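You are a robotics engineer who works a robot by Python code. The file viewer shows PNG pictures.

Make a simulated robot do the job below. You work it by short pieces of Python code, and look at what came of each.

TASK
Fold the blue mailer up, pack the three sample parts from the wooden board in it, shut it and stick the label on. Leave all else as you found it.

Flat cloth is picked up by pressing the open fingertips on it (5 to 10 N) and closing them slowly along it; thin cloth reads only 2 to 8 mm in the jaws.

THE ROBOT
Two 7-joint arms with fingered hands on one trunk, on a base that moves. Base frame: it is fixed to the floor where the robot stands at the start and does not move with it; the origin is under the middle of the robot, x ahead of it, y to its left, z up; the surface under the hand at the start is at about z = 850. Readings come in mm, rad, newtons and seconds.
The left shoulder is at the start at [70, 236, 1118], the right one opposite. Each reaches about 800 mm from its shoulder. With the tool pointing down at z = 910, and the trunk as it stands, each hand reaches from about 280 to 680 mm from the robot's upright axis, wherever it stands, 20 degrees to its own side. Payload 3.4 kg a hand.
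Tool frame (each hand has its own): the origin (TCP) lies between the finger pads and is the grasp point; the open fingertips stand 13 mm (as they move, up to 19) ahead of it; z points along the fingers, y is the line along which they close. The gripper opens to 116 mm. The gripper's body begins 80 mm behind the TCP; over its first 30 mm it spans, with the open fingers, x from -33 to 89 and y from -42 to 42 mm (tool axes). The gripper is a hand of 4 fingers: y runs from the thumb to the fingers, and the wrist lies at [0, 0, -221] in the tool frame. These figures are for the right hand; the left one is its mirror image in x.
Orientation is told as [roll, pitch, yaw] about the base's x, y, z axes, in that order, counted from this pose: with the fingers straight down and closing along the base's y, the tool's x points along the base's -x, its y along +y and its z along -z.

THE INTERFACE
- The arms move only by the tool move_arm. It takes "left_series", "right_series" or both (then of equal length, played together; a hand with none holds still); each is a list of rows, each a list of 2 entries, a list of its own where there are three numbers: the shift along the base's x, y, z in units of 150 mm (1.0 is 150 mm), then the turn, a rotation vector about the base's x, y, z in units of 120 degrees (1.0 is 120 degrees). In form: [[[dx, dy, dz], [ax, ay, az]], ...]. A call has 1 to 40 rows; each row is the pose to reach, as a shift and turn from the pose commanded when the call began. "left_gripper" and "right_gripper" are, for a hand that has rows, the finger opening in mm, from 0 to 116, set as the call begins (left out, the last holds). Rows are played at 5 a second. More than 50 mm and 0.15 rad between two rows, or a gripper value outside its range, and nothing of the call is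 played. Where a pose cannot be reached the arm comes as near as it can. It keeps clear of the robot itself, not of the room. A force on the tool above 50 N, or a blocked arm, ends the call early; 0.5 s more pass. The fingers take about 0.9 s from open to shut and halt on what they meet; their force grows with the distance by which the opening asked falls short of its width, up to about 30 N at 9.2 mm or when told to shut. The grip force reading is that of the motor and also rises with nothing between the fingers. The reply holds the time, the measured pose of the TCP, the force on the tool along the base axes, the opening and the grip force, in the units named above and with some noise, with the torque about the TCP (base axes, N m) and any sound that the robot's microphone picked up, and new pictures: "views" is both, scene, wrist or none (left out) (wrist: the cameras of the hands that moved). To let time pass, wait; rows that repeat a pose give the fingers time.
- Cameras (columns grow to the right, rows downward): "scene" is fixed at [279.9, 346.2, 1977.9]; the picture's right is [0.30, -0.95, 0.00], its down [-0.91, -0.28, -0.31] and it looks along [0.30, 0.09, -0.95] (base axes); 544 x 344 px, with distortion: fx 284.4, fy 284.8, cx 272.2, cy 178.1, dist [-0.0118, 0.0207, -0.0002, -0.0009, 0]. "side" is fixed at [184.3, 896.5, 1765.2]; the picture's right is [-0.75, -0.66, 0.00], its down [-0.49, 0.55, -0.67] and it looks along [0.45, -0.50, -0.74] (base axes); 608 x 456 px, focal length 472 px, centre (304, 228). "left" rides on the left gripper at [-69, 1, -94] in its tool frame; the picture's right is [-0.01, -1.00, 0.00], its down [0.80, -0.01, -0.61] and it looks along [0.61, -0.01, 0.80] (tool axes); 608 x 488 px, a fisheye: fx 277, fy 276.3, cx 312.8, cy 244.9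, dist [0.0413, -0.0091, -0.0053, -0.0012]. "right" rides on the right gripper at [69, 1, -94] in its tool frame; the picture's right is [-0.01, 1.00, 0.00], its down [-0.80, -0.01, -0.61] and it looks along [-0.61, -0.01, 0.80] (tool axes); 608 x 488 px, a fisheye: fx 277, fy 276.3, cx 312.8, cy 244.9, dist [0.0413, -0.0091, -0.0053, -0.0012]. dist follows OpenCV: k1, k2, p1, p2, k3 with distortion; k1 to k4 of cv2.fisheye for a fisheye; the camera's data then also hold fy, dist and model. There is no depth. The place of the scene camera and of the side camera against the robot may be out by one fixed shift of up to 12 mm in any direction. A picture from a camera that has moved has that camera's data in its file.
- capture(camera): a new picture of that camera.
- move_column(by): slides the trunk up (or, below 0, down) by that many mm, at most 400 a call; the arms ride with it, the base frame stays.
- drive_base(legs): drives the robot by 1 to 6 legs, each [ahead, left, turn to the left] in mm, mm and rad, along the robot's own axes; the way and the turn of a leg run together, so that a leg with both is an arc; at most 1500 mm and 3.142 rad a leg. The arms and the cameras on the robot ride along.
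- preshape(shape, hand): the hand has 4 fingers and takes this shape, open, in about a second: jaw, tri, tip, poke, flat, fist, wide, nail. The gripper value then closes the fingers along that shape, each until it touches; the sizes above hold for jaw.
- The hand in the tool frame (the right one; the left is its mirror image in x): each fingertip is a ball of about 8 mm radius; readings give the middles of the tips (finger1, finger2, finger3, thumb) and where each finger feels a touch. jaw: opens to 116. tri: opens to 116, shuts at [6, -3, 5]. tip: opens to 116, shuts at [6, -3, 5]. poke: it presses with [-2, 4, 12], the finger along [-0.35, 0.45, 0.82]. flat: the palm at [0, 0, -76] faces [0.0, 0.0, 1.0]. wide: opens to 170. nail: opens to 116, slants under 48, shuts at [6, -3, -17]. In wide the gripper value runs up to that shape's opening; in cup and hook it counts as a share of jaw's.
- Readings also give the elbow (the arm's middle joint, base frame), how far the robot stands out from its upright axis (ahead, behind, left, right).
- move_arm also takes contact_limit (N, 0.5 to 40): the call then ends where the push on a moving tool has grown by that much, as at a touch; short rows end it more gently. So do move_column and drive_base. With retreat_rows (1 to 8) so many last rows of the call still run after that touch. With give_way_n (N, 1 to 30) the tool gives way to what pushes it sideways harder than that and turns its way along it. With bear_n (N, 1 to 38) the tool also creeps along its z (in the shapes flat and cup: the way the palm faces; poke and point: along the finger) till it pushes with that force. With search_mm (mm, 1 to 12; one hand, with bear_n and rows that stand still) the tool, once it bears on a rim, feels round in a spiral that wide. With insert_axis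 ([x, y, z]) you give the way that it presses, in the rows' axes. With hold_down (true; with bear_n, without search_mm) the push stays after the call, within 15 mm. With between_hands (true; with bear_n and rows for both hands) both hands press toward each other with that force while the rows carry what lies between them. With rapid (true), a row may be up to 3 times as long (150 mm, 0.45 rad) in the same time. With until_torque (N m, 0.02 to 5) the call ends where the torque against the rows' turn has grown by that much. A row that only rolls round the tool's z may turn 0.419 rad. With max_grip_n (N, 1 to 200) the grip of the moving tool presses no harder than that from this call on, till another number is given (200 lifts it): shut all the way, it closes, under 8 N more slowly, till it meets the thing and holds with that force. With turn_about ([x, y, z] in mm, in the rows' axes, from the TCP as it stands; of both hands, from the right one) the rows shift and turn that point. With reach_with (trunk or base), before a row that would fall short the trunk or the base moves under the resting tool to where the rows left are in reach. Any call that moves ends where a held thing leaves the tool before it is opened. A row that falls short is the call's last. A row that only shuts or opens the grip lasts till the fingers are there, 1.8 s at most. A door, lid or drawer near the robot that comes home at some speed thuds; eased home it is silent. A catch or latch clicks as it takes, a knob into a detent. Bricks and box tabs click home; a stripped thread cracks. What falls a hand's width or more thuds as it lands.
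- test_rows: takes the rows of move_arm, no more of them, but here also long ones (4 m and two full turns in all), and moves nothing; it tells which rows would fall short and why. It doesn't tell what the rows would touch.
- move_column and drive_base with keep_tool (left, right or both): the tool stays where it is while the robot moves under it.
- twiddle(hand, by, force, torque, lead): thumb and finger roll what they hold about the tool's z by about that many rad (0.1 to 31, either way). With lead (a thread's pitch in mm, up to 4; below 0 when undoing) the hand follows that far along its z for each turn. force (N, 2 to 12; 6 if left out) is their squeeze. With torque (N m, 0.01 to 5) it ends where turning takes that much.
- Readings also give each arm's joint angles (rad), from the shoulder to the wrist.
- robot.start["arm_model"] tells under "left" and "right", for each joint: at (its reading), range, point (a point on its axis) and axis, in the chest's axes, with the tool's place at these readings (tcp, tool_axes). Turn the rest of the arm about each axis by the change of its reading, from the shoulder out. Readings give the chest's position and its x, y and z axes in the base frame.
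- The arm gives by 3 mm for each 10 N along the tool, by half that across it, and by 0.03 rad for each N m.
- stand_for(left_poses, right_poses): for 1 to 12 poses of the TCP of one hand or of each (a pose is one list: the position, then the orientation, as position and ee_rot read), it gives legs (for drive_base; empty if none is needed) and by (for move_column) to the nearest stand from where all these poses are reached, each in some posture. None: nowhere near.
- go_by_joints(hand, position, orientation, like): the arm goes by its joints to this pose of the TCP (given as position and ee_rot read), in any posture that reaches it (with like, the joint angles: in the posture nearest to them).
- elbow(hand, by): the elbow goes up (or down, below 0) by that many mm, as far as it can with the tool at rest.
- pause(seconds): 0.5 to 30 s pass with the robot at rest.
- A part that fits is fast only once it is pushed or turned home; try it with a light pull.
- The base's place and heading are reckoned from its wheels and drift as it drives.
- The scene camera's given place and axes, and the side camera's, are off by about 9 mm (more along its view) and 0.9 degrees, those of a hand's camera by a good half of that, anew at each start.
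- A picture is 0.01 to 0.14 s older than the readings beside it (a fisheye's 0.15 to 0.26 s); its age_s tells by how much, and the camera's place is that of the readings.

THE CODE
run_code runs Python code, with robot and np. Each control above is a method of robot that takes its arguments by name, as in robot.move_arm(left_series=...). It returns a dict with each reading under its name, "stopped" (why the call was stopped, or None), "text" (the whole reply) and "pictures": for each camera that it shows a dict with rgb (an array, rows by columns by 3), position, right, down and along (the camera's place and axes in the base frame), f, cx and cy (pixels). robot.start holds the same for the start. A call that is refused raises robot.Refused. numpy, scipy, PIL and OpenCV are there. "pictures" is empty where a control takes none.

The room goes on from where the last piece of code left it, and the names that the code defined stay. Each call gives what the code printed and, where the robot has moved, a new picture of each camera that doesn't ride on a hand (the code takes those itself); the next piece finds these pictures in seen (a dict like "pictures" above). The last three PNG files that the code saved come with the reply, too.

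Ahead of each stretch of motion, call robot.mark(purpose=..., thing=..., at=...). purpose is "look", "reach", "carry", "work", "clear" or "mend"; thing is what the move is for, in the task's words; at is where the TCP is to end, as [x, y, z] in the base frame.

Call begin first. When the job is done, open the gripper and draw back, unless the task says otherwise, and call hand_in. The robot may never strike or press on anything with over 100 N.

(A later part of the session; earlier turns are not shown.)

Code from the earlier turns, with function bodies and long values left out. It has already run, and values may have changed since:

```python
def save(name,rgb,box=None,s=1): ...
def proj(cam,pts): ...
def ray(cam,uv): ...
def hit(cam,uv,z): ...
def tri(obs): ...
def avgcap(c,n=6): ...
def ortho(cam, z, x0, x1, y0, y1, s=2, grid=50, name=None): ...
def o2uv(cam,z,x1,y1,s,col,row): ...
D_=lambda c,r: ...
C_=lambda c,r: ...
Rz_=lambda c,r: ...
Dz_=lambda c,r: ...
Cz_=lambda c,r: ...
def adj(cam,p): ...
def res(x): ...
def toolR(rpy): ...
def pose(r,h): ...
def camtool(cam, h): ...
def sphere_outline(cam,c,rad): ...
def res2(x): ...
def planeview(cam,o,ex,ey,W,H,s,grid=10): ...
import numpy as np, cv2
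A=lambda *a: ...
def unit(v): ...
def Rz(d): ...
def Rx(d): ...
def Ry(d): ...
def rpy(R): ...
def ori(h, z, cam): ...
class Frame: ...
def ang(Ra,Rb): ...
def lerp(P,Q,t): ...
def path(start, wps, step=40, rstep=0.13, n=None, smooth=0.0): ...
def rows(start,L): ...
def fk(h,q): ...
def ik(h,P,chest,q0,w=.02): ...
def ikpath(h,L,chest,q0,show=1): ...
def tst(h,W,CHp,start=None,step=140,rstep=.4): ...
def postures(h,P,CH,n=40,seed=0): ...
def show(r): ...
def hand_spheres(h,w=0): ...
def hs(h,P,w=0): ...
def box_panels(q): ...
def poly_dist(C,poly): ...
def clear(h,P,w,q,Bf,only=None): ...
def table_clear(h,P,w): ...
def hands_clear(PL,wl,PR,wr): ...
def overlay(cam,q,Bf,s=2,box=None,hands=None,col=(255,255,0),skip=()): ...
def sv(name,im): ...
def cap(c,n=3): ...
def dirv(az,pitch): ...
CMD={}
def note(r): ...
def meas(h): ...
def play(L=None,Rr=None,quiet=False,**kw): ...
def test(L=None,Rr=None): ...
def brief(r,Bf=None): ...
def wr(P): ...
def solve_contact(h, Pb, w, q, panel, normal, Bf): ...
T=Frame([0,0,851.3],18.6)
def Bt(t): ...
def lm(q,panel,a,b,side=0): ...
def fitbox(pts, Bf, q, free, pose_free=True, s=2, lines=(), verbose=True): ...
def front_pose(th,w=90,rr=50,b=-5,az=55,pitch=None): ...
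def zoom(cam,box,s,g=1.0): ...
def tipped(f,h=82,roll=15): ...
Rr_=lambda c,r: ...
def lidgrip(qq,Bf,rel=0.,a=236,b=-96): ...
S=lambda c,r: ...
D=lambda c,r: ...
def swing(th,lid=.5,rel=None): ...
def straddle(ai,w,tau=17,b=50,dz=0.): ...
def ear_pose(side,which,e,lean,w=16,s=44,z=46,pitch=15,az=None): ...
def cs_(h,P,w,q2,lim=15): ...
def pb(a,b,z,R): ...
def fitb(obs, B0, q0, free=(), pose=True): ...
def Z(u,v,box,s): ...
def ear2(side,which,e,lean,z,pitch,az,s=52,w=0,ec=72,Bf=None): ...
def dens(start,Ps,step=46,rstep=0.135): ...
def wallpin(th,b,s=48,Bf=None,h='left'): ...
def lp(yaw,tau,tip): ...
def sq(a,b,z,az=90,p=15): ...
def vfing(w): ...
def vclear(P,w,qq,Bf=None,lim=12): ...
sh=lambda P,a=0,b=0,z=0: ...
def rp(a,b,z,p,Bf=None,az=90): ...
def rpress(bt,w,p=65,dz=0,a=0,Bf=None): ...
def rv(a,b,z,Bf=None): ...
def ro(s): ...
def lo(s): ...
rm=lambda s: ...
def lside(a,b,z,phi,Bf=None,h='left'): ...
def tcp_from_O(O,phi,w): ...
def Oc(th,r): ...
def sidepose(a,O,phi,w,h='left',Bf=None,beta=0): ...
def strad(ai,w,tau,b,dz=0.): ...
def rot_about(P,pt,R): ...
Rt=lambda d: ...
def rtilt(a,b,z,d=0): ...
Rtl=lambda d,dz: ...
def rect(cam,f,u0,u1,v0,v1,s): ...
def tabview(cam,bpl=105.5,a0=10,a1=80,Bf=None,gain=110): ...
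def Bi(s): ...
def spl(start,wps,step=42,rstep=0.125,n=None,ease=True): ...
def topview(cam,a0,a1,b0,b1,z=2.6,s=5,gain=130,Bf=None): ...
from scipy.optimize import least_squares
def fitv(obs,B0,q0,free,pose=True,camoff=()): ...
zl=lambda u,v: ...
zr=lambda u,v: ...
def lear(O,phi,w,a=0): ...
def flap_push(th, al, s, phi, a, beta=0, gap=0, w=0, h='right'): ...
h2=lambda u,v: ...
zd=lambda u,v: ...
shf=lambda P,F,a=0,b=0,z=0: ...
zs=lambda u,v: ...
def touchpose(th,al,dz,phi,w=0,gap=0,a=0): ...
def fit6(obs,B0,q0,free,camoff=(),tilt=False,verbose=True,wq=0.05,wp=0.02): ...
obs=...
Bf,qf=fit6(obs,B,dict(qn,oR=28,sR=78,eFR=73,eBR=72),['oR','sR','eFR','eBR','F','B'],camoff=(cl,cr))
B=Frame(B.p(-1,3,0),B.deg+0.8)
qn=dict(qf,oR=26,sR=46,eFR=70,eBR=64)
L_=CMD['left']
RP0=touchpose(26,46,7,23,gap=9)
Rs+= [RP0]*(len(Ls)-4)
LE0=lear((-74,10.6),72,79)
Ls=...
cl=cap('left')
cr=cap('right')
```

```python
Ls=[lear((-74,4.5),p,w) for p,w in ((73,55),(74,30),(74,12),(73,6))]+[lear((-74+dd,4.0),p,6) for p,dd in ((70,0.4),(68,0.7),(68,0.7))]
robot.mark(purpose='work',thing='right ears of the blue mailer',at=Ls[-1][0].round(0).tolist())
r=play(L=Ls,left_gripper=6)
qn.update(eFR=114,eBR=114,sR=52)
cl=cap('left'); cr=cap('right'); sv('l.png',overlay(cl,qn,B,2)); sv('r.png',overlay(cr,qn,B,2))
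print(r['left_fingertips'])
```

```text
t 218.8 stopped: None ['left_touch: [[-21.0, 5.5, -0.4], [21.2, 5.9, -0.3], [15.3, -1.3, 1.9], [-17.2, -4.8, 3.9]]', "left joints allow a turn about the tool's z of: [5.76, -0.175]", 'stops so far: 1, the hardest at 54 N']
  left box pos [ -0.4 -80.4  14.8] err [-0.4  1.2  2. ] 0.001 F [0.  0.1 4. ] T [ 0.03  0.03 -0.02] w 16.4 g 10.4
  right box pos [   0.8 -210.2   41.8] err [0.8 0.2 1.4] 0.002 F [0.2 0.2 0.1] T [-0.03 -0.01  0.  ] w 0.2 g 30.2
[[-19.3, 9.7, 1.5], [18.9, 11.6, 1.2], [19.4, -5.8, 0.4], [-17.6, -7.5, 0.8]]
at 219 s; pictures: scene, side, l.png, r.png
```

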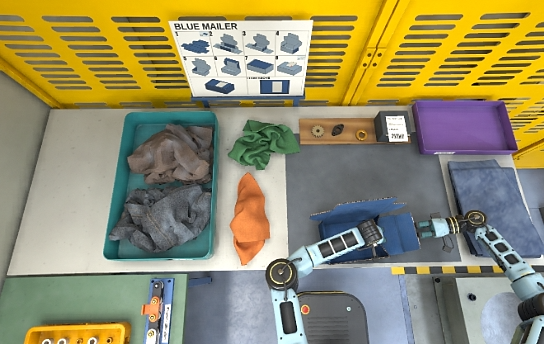

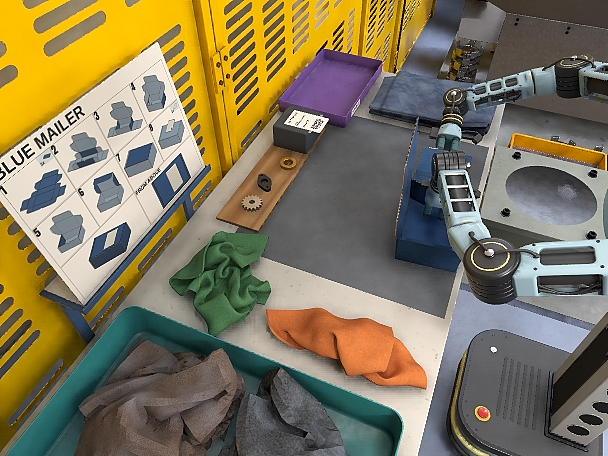

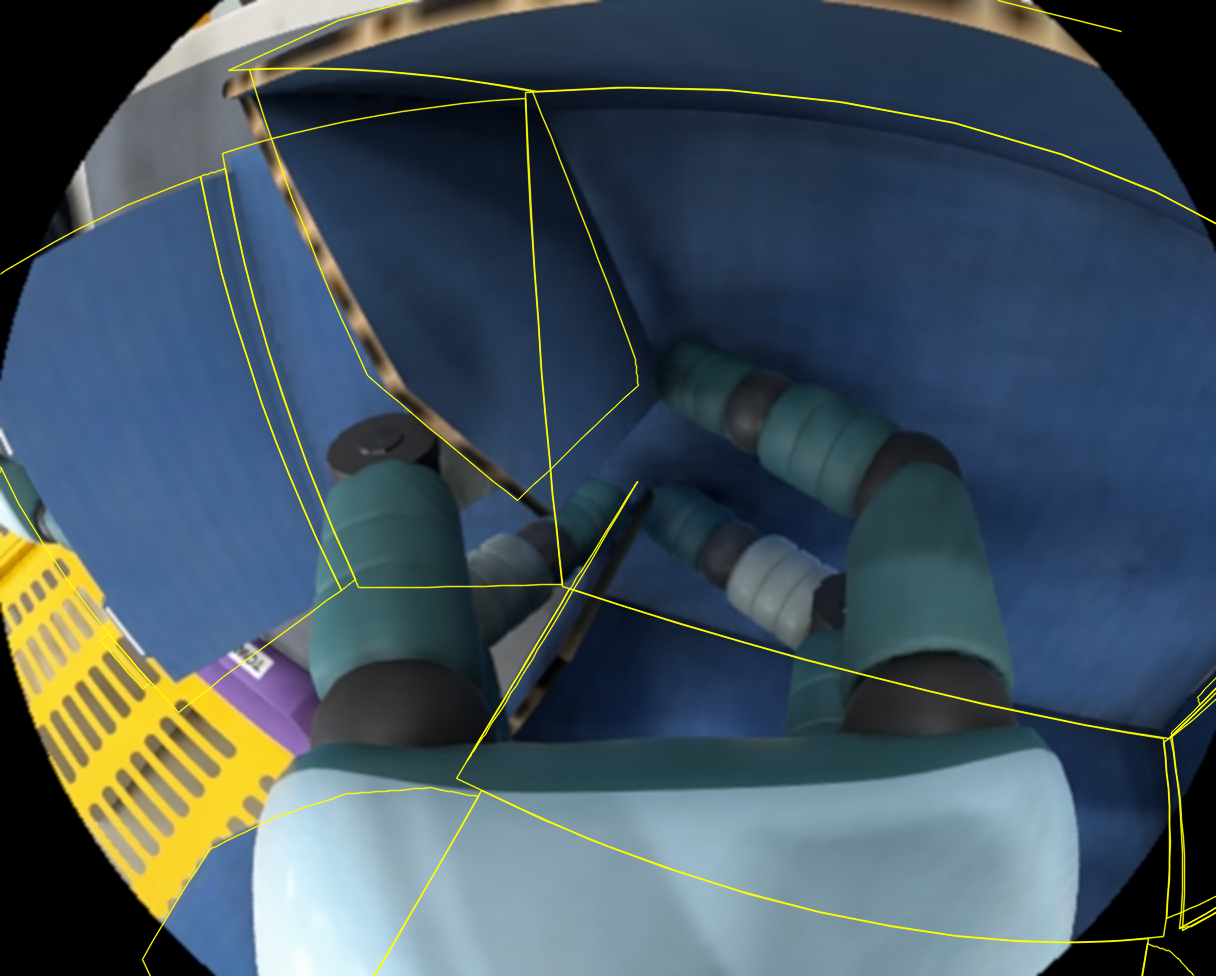

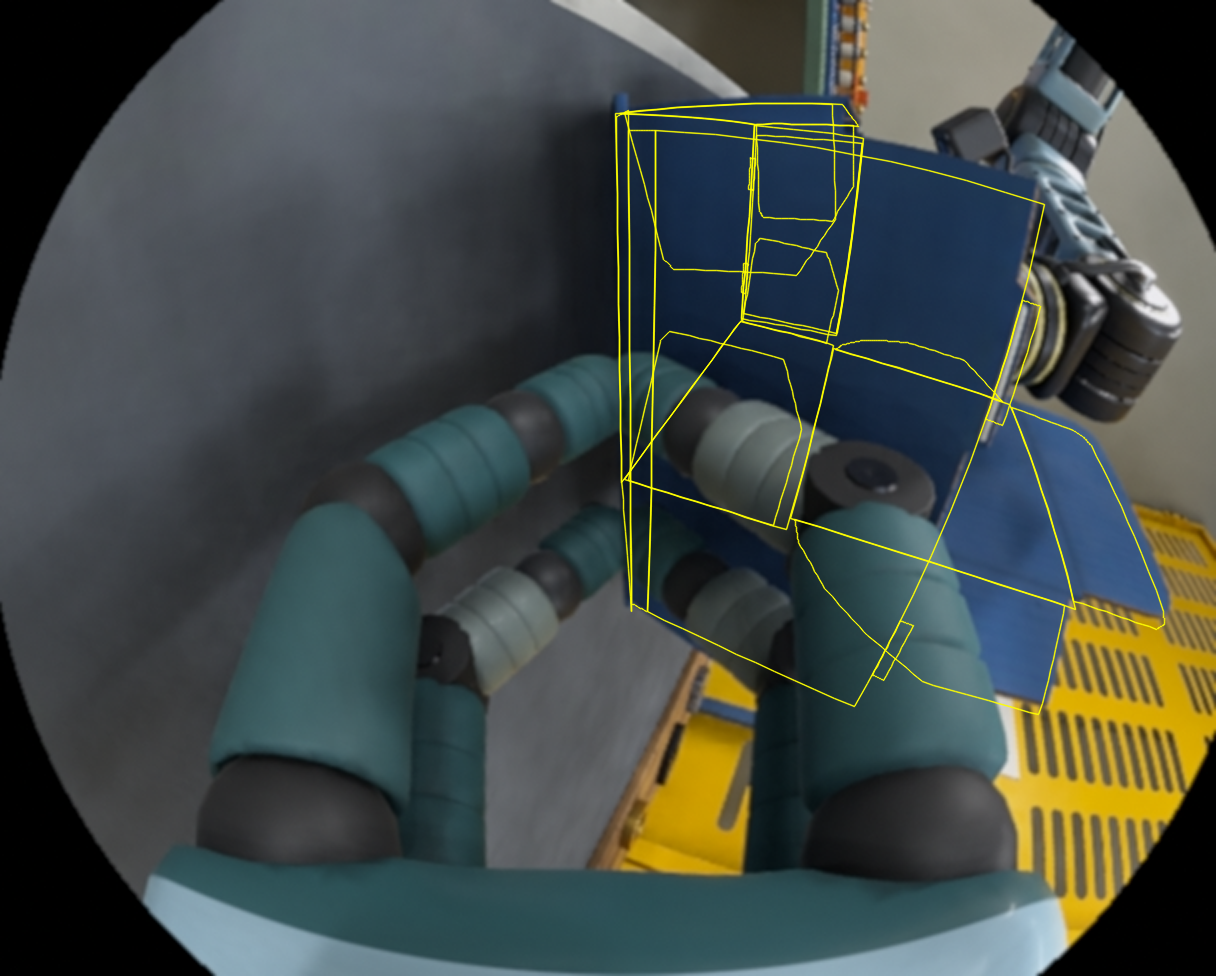

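```python
LH=sh(CMD['left'],z=-3); Lm=meas('left')
for th in (65,70,75,80,85,90):
    out=[]
    for al in (55,50,45,40,35,30):
        c_=clear('left',Lm,8,dict(qn,oR=th,sR=al),B); k=min(('oR','sR','iR','taR','tbR'),key=lambda k:c_[k][0] if k in c_ else 99)
        out.append((al,k,round(float(c_[k][0])),int(c_[k][1])))
    print(th,out)
sched=[(26,7,23,3),(31,6,23,0),(39,3,22,0),(48,0,21,0),(58,-4,20,0),(68,-8,19,0),(77,-11,18,0),(84,-12,18,0),(88,-12,18,0)]
Rs=[touchpose(th,54,dz,ph,gap=g,a=-1.5) for th,dz,ph,g in sched]
for P,s_ in zip(Rs,sched): print(s_[0],B.I(P)[0].round(0),cs_('right',P,0,dict(qn,oR=s_[0],sR=54),14),table_clear('right',P,0)[0].round(0),hands_clear(Lm,8,P,0))
```

```text
65 [(55, 'oR', 14, 7), (50, 'oR', 14, 7), (45, 'oR', 14, 7), (40, 'oR', 14, 7), (35, 'oR', 14, 7), (30, 'oR', 14, 7)]
70 [(55, 'oR', 14, 7), (50, 'oR', 14, 7), (45, 'oR', 14, 7), (40, 'oR', 14, 7), (35, 'oR', 14, 7), (30, 'oR', 14, 7)]
75 [(55, 'iR', 3, 10), (50, 'iR', 9, 10), (45, 'oR', 13, 3), (40, 'oR', 13, 3), (35, 'oR', 13, 3), (30, 'oR', 13, 3)]
80 [(55, 'iR', -9, 10), (50, 'iR', -3, 10), (45, 'iR', 4, 10), (40, 'oR', 8, 3), (35, 'oR', 8, 3), (30, 'oR', 8, 3)]
85 [(55, 'iR', -13, 10), (50, 'iR', -14, 10), (45, 'iR', -8, 10), (40, 'iR', -1, 10), (35, 'oR', 4, 3), (30, 'oR', 4, 3)]
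90 [(55, 'iR', -11, 10), (50, 'iR', -16, 10), (45, 'iR', -14, 10), (40, 'iR', -12, 10), (35, 'iR', -6, 10), (30, 'oR', -1, 3)]
26 [  -1. -202.   40.] {'oR': (9.9, 7), 'sR': (5.5, 7), 'iR': (3.0, 7)} 12.0 73.7
31 [  -2. -194.   45.] {'oR': (6.1, 7), 'sR': (1.7, 7), 'iR': (0.0, 7)} 17.0 66.0
39 [  -2. -187.   50.] {'oR': (3.0, 7), 'sR': (0.1, 7), 'iR': (-0.0, 7)} 21.0 58.6
48 [  -2. -178.   56.] {'oR': (0.8, 7), 'sR': (0.0, 7), 'iR': (0.4, 7)} 26.0 50.4
58 [  -1. -169.   59.] {'oR': (0.0, 7), 'sR': (0.0, 7), 'iR': (3.0, 7)} 29.0 41.7
68 [  -1. -157.   61.] {'oR': (-0.0, 7), 'sR': (-0.0, 7), 'iR': (5.3, 7)} 30.0 30.9
77 [  -1. -146.   62.] {'oR': (0.0, 7), 'sR': (0.5, 7), 'iR': (6.8, 7)} 30.0 20.0
84 [  -2. -137.   62.] {'oR': (0.0, 7), 'sR': (1.3, 7), 'iR': (7.8, 7)} 30.0 12.4
88 [  -1. -132.   63.] {'oR': (-0.0, 7), 'sR': (1.6, 7), 'iR': (8.0, 7)} 31.0 8.4
at 219 s; pictures: none, as the robot has not moved
```

```python
Rs[-1]=touchpose(87,54,-12,18,a=-1.5)
robot.mark(purpose='work',thing='right outer side wall of the blue mailer',at=Rs[-1][0].round(0).tolist())
r=play(L=[LH]*len(Rs),Rr=Rs)
qn.update(oR=87,sR=38)
cl=cap('left'); cr=cap('right'); sv('l.png',overlay(cl,qn,B,2)); sv('r.png',overlay(cr,qn,B,2))
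```

```text
t 221.2 stopped: None ['left_touch: [[-21.2, 6.0, -0.7], [20.5, 5.7, 0.1], [16.3, -0.4, 2.2], [-18.3, -3.9, 5.7]]', 'right_touch: [[18.1, 10.6, 14.3], -, -, -]', "left joints allow a turn about the tool's z of: [5.76, -0.175]", "right joints allow a turn about the tool's z of: [2.094, -4.538]", 'stops so far: 1, the hardest at 54 N']
  left box pos [ -0.8 -80.   13. ] err [-0.8  1.6  3.2] 0.005 F [-0.5  3.   8.1] T [-0.2   0.    0.03] w 16.4 g 10.2
  right box pos [  -1.1 -136.2   67. ] err [ 0.4 -2.6  4.5] 0.009 F [ 2.3 -5.6 11.1] T [0.28 0.22 0.02] w 0.2 g 8.8
at 222 s; pictures: scene, side, l.png, r.png
```

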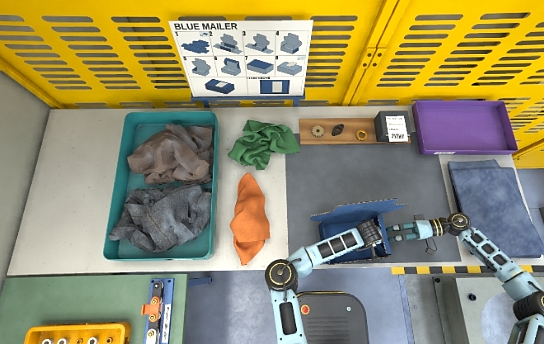

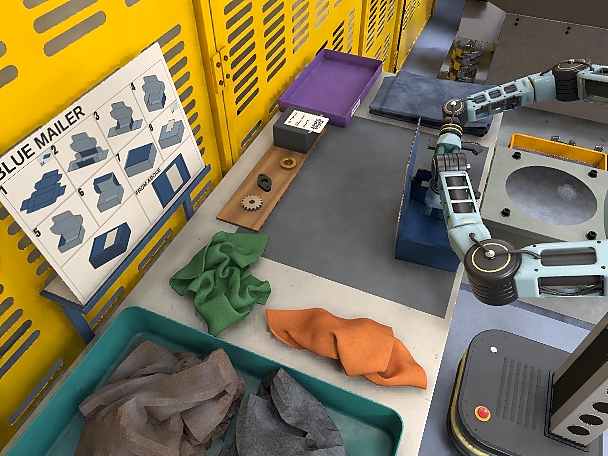

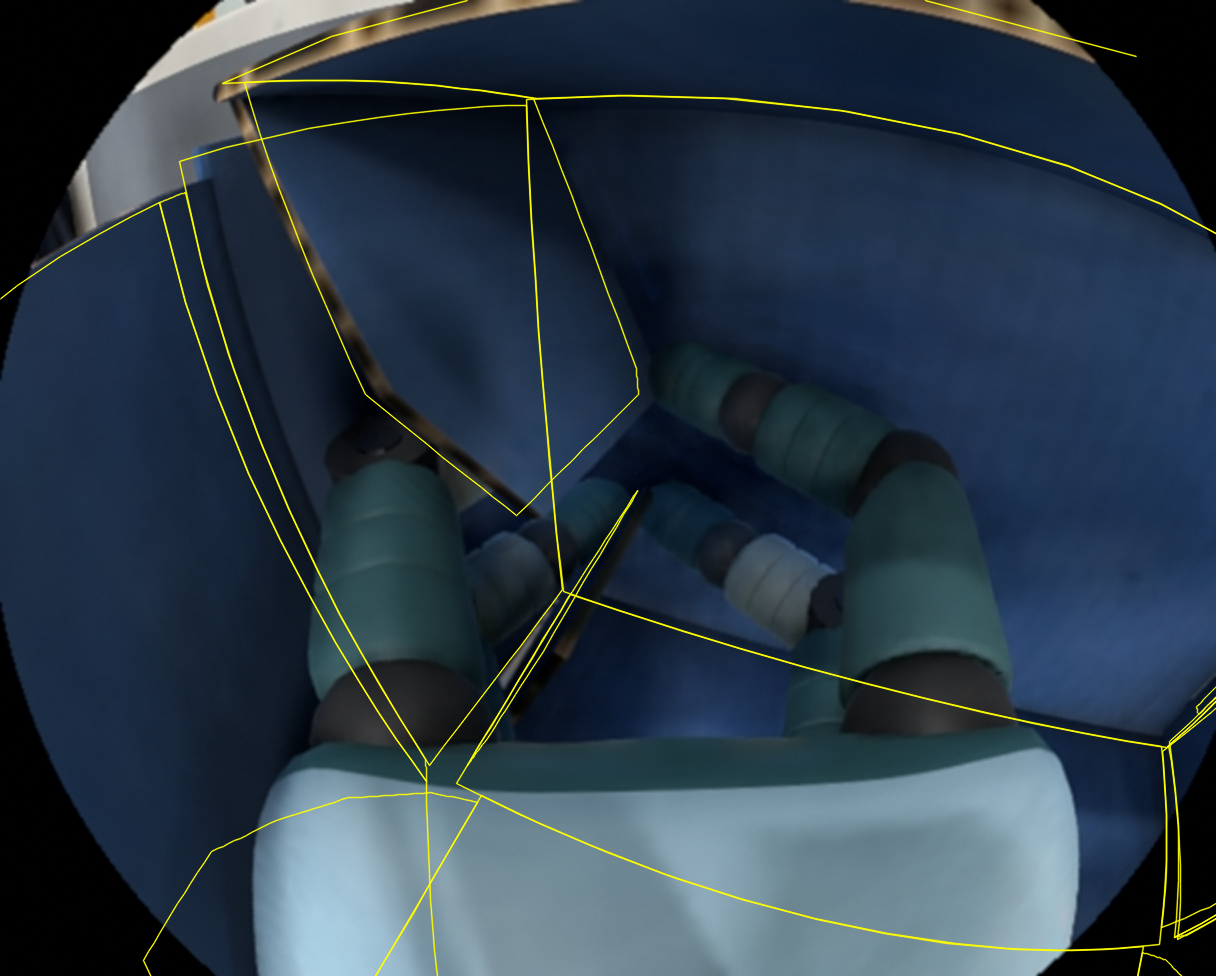

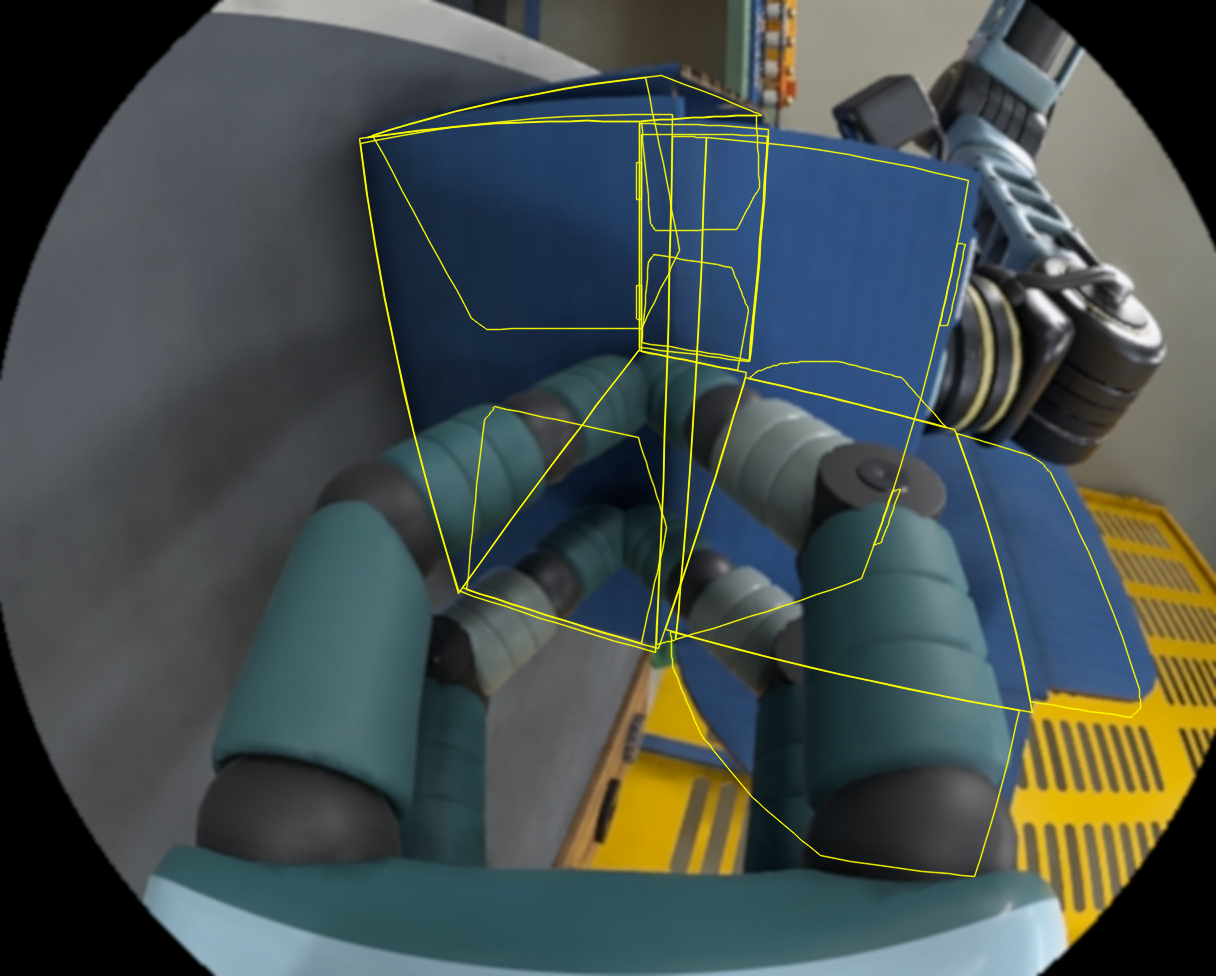

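```python
Rs=[touchpose(th,54,dz,ph,a=-1.5) for th,dz,ph in ((82,-8,18),(73,-7,18),(63,-5,19),(55,-3,20),(52,-2,20))]
robot.mark(purpose='work',thing='right outer side wall of the blue mailer',at=Rs[-1][0].round(0).tolist())
r=play(Rr=Rs)
qn.update(oR=52,sR=52,eFR=79,eBR=79)
La=[lear((-73.3+d,5),p,w) for p,w,d in ((66,18,0.2),(63,36,0.6),(61,50,1))]
Ls=La+spl(La[-1],[sh(La[-1],z=34),sh(La[-1],z=62,b=22)],step=24,ease=False)
for P in Ls[2:]: print(B.I(P)[0].round(0),cs_('left',P,50,qn,14),round(hands_clear(P,50,CMD['right'],0)))
cr=cap('right'); sv('r.png',overlay(cr,qn,B,2))
```

```text
t 224.7 stopped: None ['left_touch: [[-20.9, 5.5, 0.5], [20.5, 6.9, 0.3], [15.9, -0.8, 1.8], [-17.9, -5.1, 6.3]]', "right joints allow a turn about the tool's z of: [1.92, -4.538]", 'stops so far: 1, the hardest at 54 N']
  left box pos [ -0.8 -80.1  13.1] err [-0.8  1.5  3.3] 0.001 F [-0.   2.1  8.8] T [ 0.04  0.09 -0.07] w 15.5 g 9.8
  right box pos [  -2.5 -173.9   59.3] err [-1.   0.7  2.2] 0.005 F [ 0.7 -1.2  0. ] T [-0.01 -0.03  0.03] w 0.2 g 20.2
[ -0. -99.  25.] {'base': (-5.6, 7), 'eFR': (-9.0, 5), 'eBR': (-9.2, 5), 'oR': (-0.3, 7)} 25
[ -0. -99.  49.] {'eFR': (-3.1, 6), 'eBR': (-2.7, 6), 'iR': (8.3, 3)} 21
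[ -0. -94.  72.] {'eFR': (10.1, 7), 'eBR': (10.4, 7), 'iR': (7.3, 3)} 30
[ -0. -77.  87.] {} 53
at 225 s; pictures: scene, side, r.png
```

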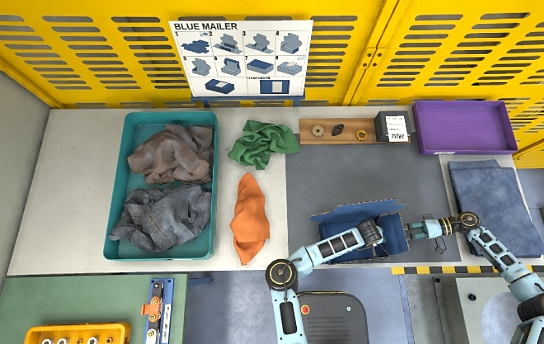

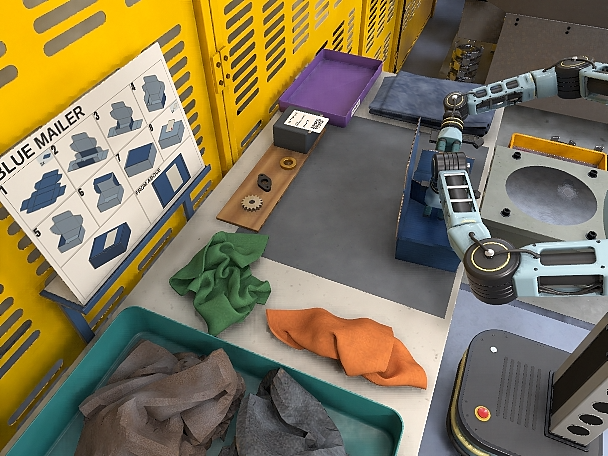

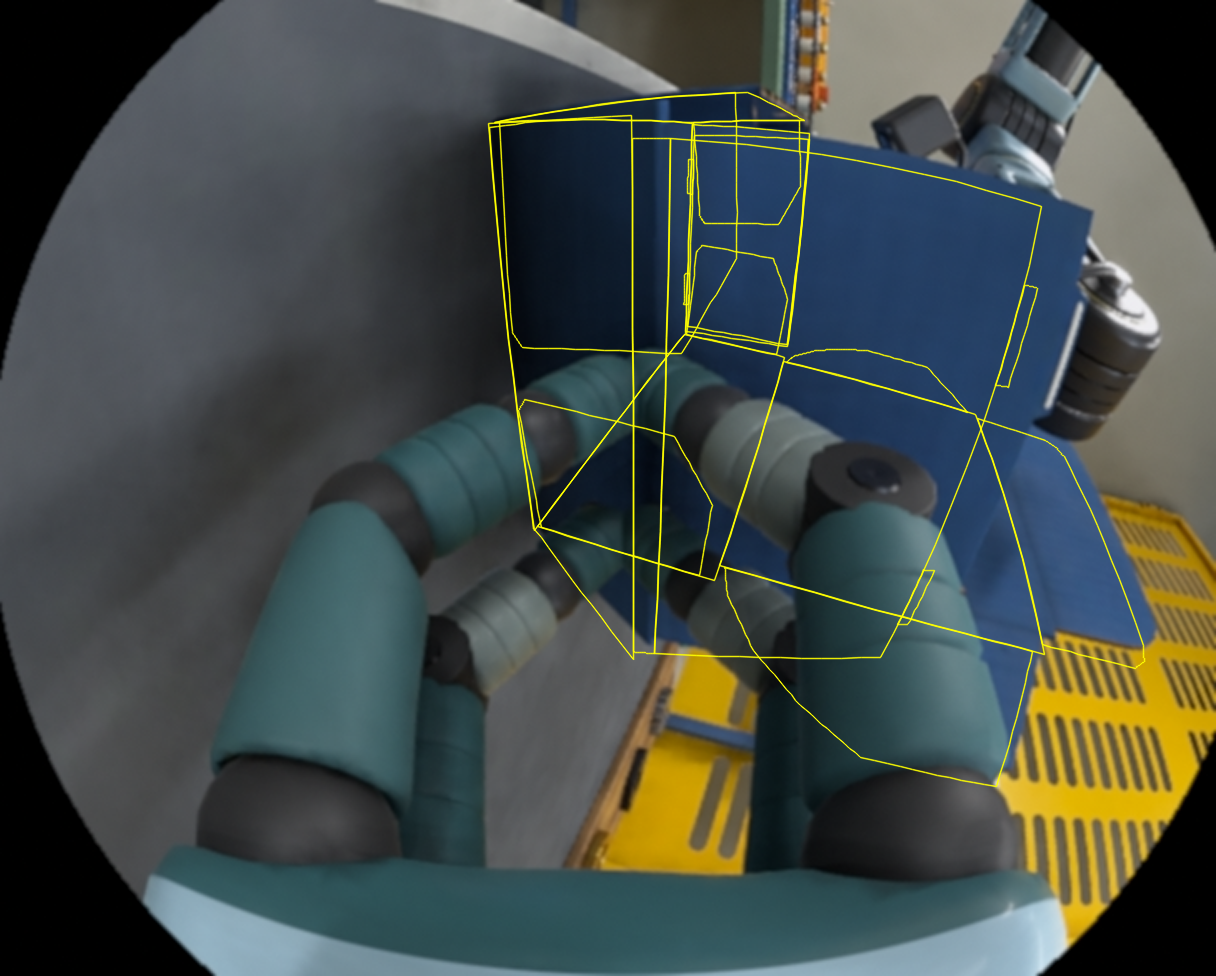

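```python
La=[lear((-73.3+d,5),p,w) for p,w,d in ((67,18,0.2),(65,36,0.5),(63,48,0.8))]
Ls=La+spl(La[-1],[sh(La[-1],z=34),sh(La[-1],z=64,b=22)],step=24,ease=False)
robot.mark(purpose='clear',thing='right ears of the blue mailer',at=Ls[-1][0].round(0).tolist())
r=play(L=Ls,left_gripper=48)
cl=cap('left'); cr=cap('right'); sv('l.png',overlay(cl,qn,B,2)); sv('r.png',overlay(cr,qn,B,2))
```

```text
t 226.8 stopped: None ["left joints allow a turn about the tool's z of: [5.76, -0.175]", 'stops so far: 1, the hardest at 54 N']
  left box pos [  1.  -76.5  88.4] err [1.  0.2 0.4] 0.004 F [-0.6  1.1  0.6] T [0.   0.01 0.03] w 47.9 g 0.1
  right box pos [  -2.1 -172.8   57.9] err [-0.6  1.8  0.8] 0.005 F [-0.1  0.   0. ] T [ 0.   -0.02  0.  ] w 0.2 g 21.6
at 227 s; pictures: scene, side, l.png, r.png
```

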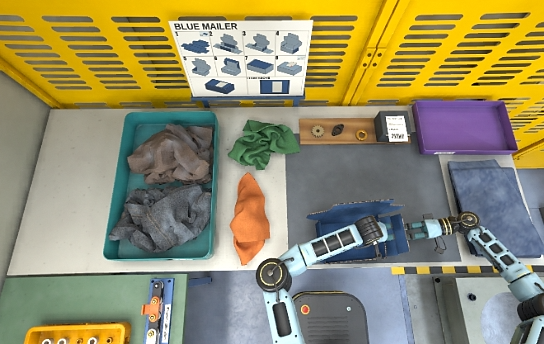

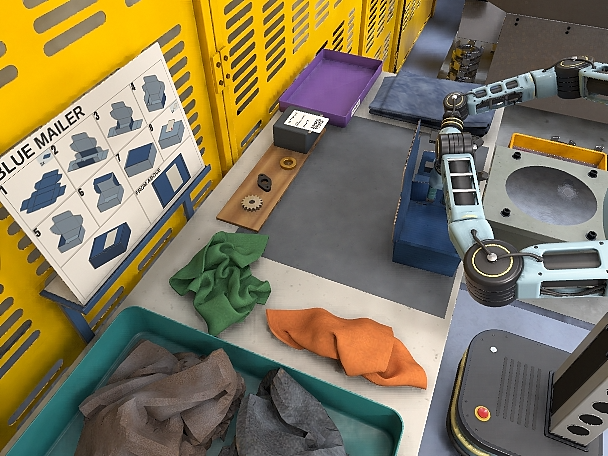

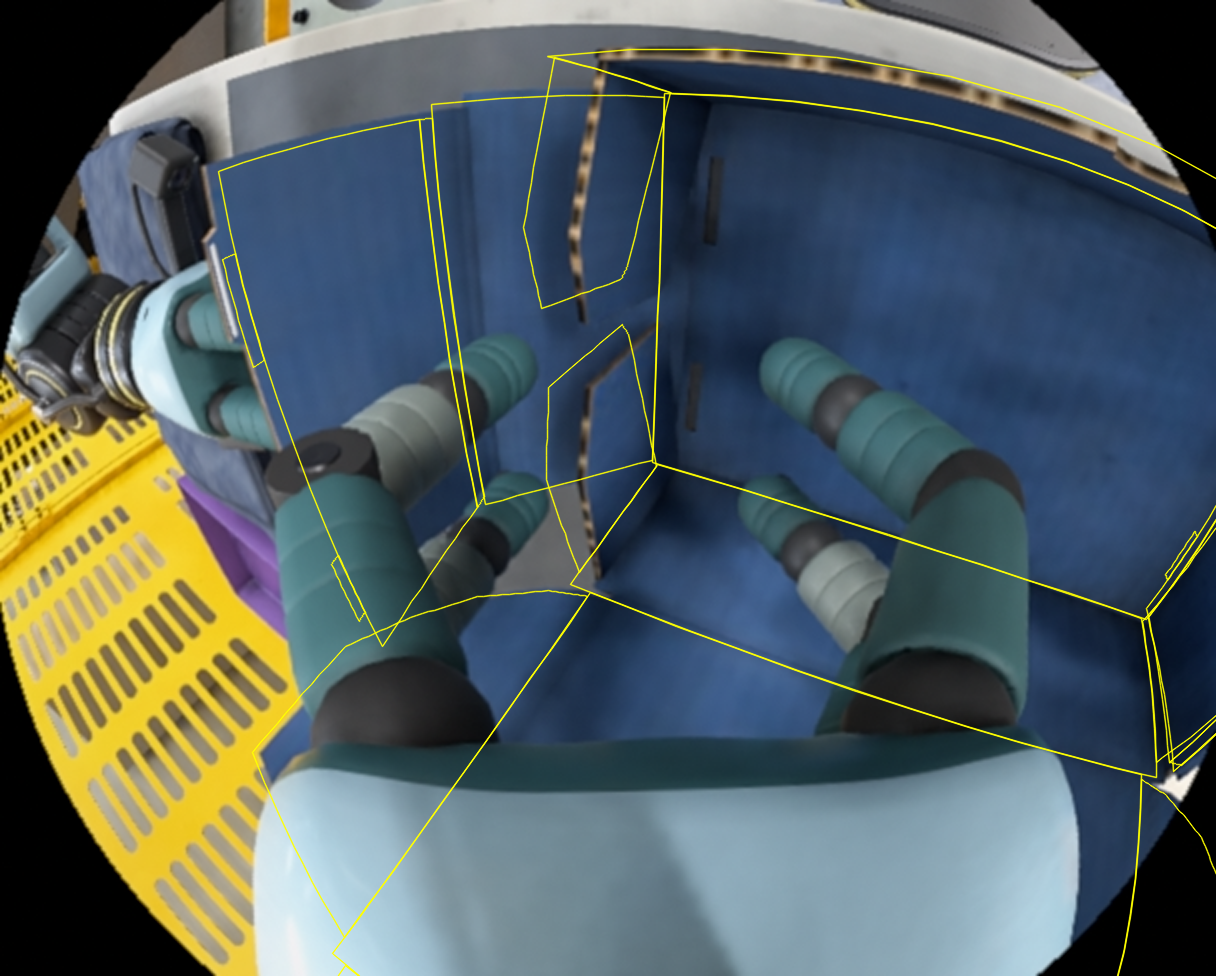

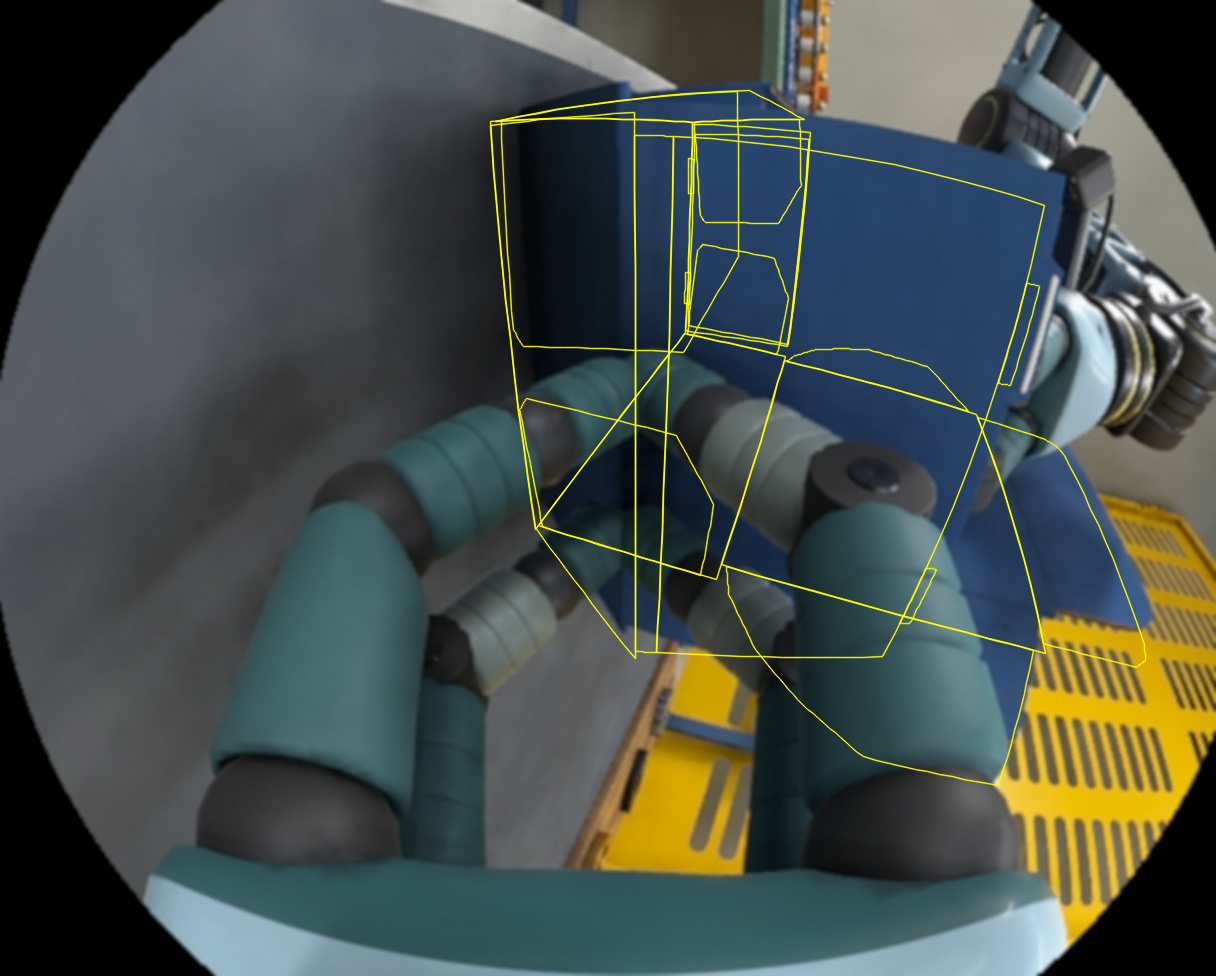

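```python
obs=[(cl,None,(-52,-106.6,2.6),h2(717,157),1),(cl,None,(-24,-106.6,2.6),h2(711,244),1),(cl,None,(24,-106.6,2.6),h2(696,365),1),(cl,None,(52,-106.6,2.6),h2(692,431),1),
(cl,'F',3,h2(598,53),1),(cl,'eFR',4,h2(574,240),1),(cl,'eFR',3,h2(584,320),1),(cl,'eBR',3,h2(591,388),1),(cl,'eBR',4,h2(583,468),1),(cl,'B',1,h2(598,590),1),(cl,'oR',3,h2(465,94),1),(cl,'iR',3,h2(206,166),1),
(cr,'oR',3,h2(622,82),1),(cr,'iR',3,h2(1066,175),1),(cr,'oR',2,h2(620,630),1),(cr,'oR',0,h2(523,108),1),(cr,'tuck',2,h2(1150,620),.5)]
Bf,qf=fit6(obs,Frame(B.p(0,14,0),B.deg),dict(qn,oR=42,sR=46,eFR=76,eBR=76,B=88),['oR','sR','eFR','eBR','F','B'],camoff=(cl,cr))
sv('l.png',overlay(cl,qf,Bf,2))
```

```text
T [486.4 -68.3   0. ] yaw 4.7 d [-0.4 -1.2 -1.2] dz,rx,ry [ 0. -0.  0.] {'oR': 43.6, 'sR': 42.7, 'eFR': 80.5, 'eBR': 81.3, 'F': 86.3, 'B': 87.3} off [ 2.6 -0.1 -0.5 -2.6  0.1  2.1] 
err [0.8 1.5 1.8 0.3 2.5 2.2 2.  1.4 6.5 1.9 1.8 0.7 0.8 1.1 1.8 0.9 1.5]
at 227 s; pictures: l.png
```

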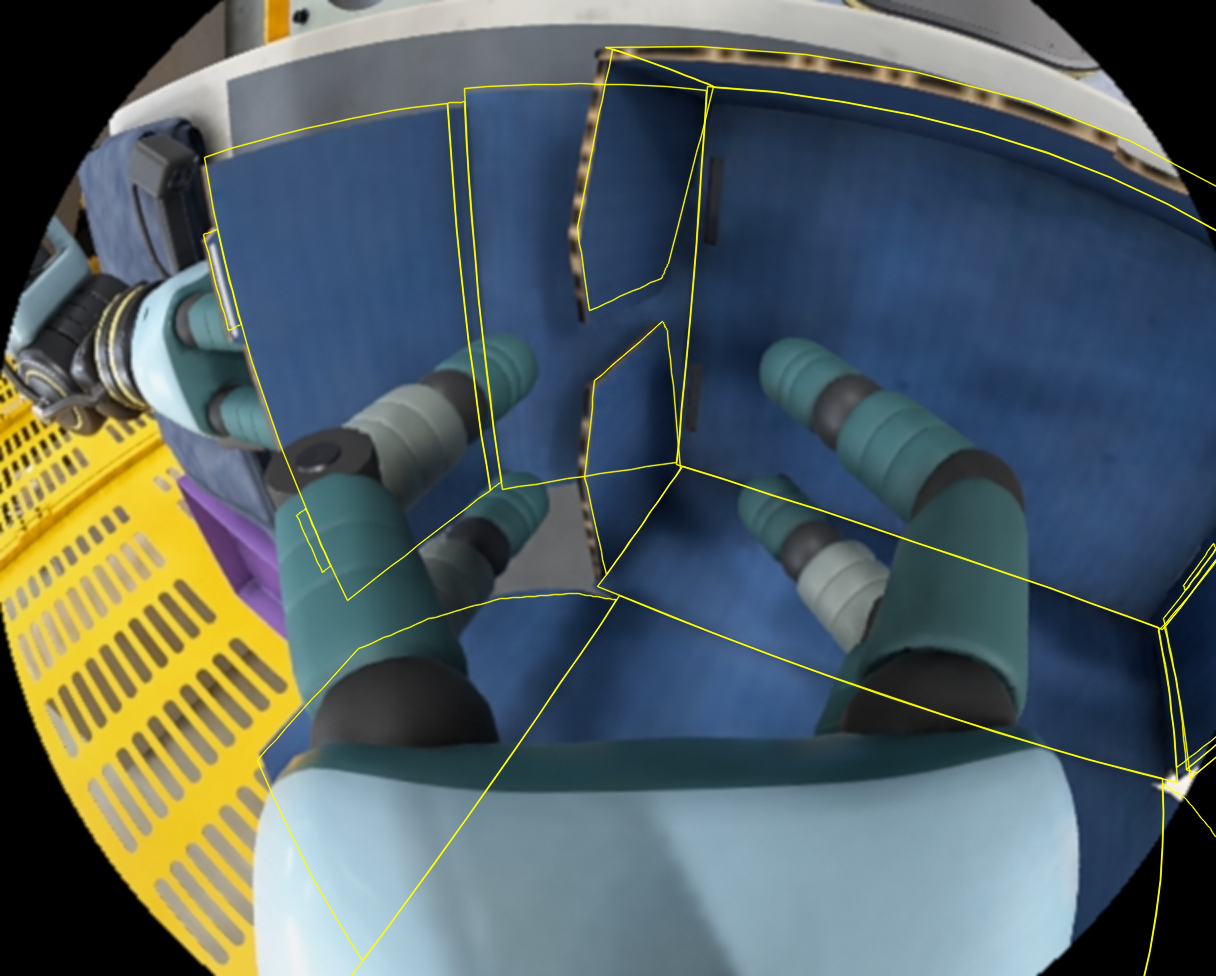

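```python
B=Bf; qn=dict(qf)
Ls=spl(CMD['left'],[lside(0,-20,80,80),lside(0,30,56,89),lside(0,36,26,90)],step=34)+[lside(0,36,z,90) for z in (17,12,8,8)]
print([cs_('left',P,48,qn,10) for P in Ls])
robot.mark(purpose='reach',thing='floor of the blue mailer (to hold it down)',at=lside(0,36,16,90)[0].round(0).tolist())
r=play(L=Ls)
print(B.I(CMD['right'])[0],cs_('right',CMD['right'],0,qn,14))
if not r['stopped']:
    Rs=[touchpose(th,44,dz,ph,a=-1.5) for th,dz,ph in ((46,1,20),(53,-2,20),(61,-4,19),(68,-6,19))]
    robot.mark(purpose='work',thing='right outer side wall of the blue mailer',at=Rs[-1][0].round(0).tolist())
    r=play(Rr=Rs)
    qn.update(oR=68,eFR=86,eBR=86)
cl=cap('left'); cr=cap('right'); sv('l.png',overlay(cl,qn,B,2)); sv('r.png',overlay(cr,qn,B,2))
```

```text
[{}, {}, {}, {}, {}, {'iL': (8.7, 3)}, {'base': (1.4, 7), 'iL': (8.7, 3)}, {'base': (-3.6, 7), 'iL': (8.7, 3)}, {'base': (-7.6, 7), 'iL': (8.7, 3)}, {'base': (-7.6, 7), 'iL': (8.7, 3)}]
t 229.2 stopped: None ['left_touch: [[-19.4, 34.4, 12.8], [18.2, 34.8, 12.7], -, [-20.2, -34.6, 12.7]]', "left joints allow a turn about the tool's z of: [5.76, -0.175]", 'stops so far: 1, the hardest at 54 N']
  left box pos [-0.  35.3 15.2] err [-0.  -0.7  7.2] 0.001 F [ 1.7 -0.9 12.5] T [-0.13  0.08 -0.01] w 48.3 g 0.1
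  right box pos [   1.6 -185.7   57.8] err [-1.1  1.7  0.7] 0.005 F [-0.9  0.1  0. ] T [ 0.01 -0.   -0.01] w 0.2 g 30.0
[   2.749 -187.386   57.061] {'oR': (7.7, 7), 'sR': (4.1, 7), 'iR': (2.9, 7)}
t 230.5 stopped: None ['left_touch: [[-18.4, 34.6, 14.6], [18.1, 35.1, 13.8], [17.9, -34.3, 14.3], [-17.9, -35.3, 13.8]]', "right joints allow a turn about the tool's z of: [2.094, -4.538]", 'stops so far: 1, the hardest at 54 N']
  left box pos [-0.4 35.1 15.6] err [-0.4 -0.9  7.6] 0.004 F [-0.2 -0.7 14.8] T [-0.1  -0.05 -0.07] w 47.6 g 0.1
  right box pos [  -1.4 -158.8   68.7] err [ 0.1 -1.2  5.4] 0.009 F [ 3.8 -4.7  7.6] T [ 0.12  0.12 -0.03] w 0.2 g 29.8
at 230 s; pictures: scene, side, l.png, r.png
```

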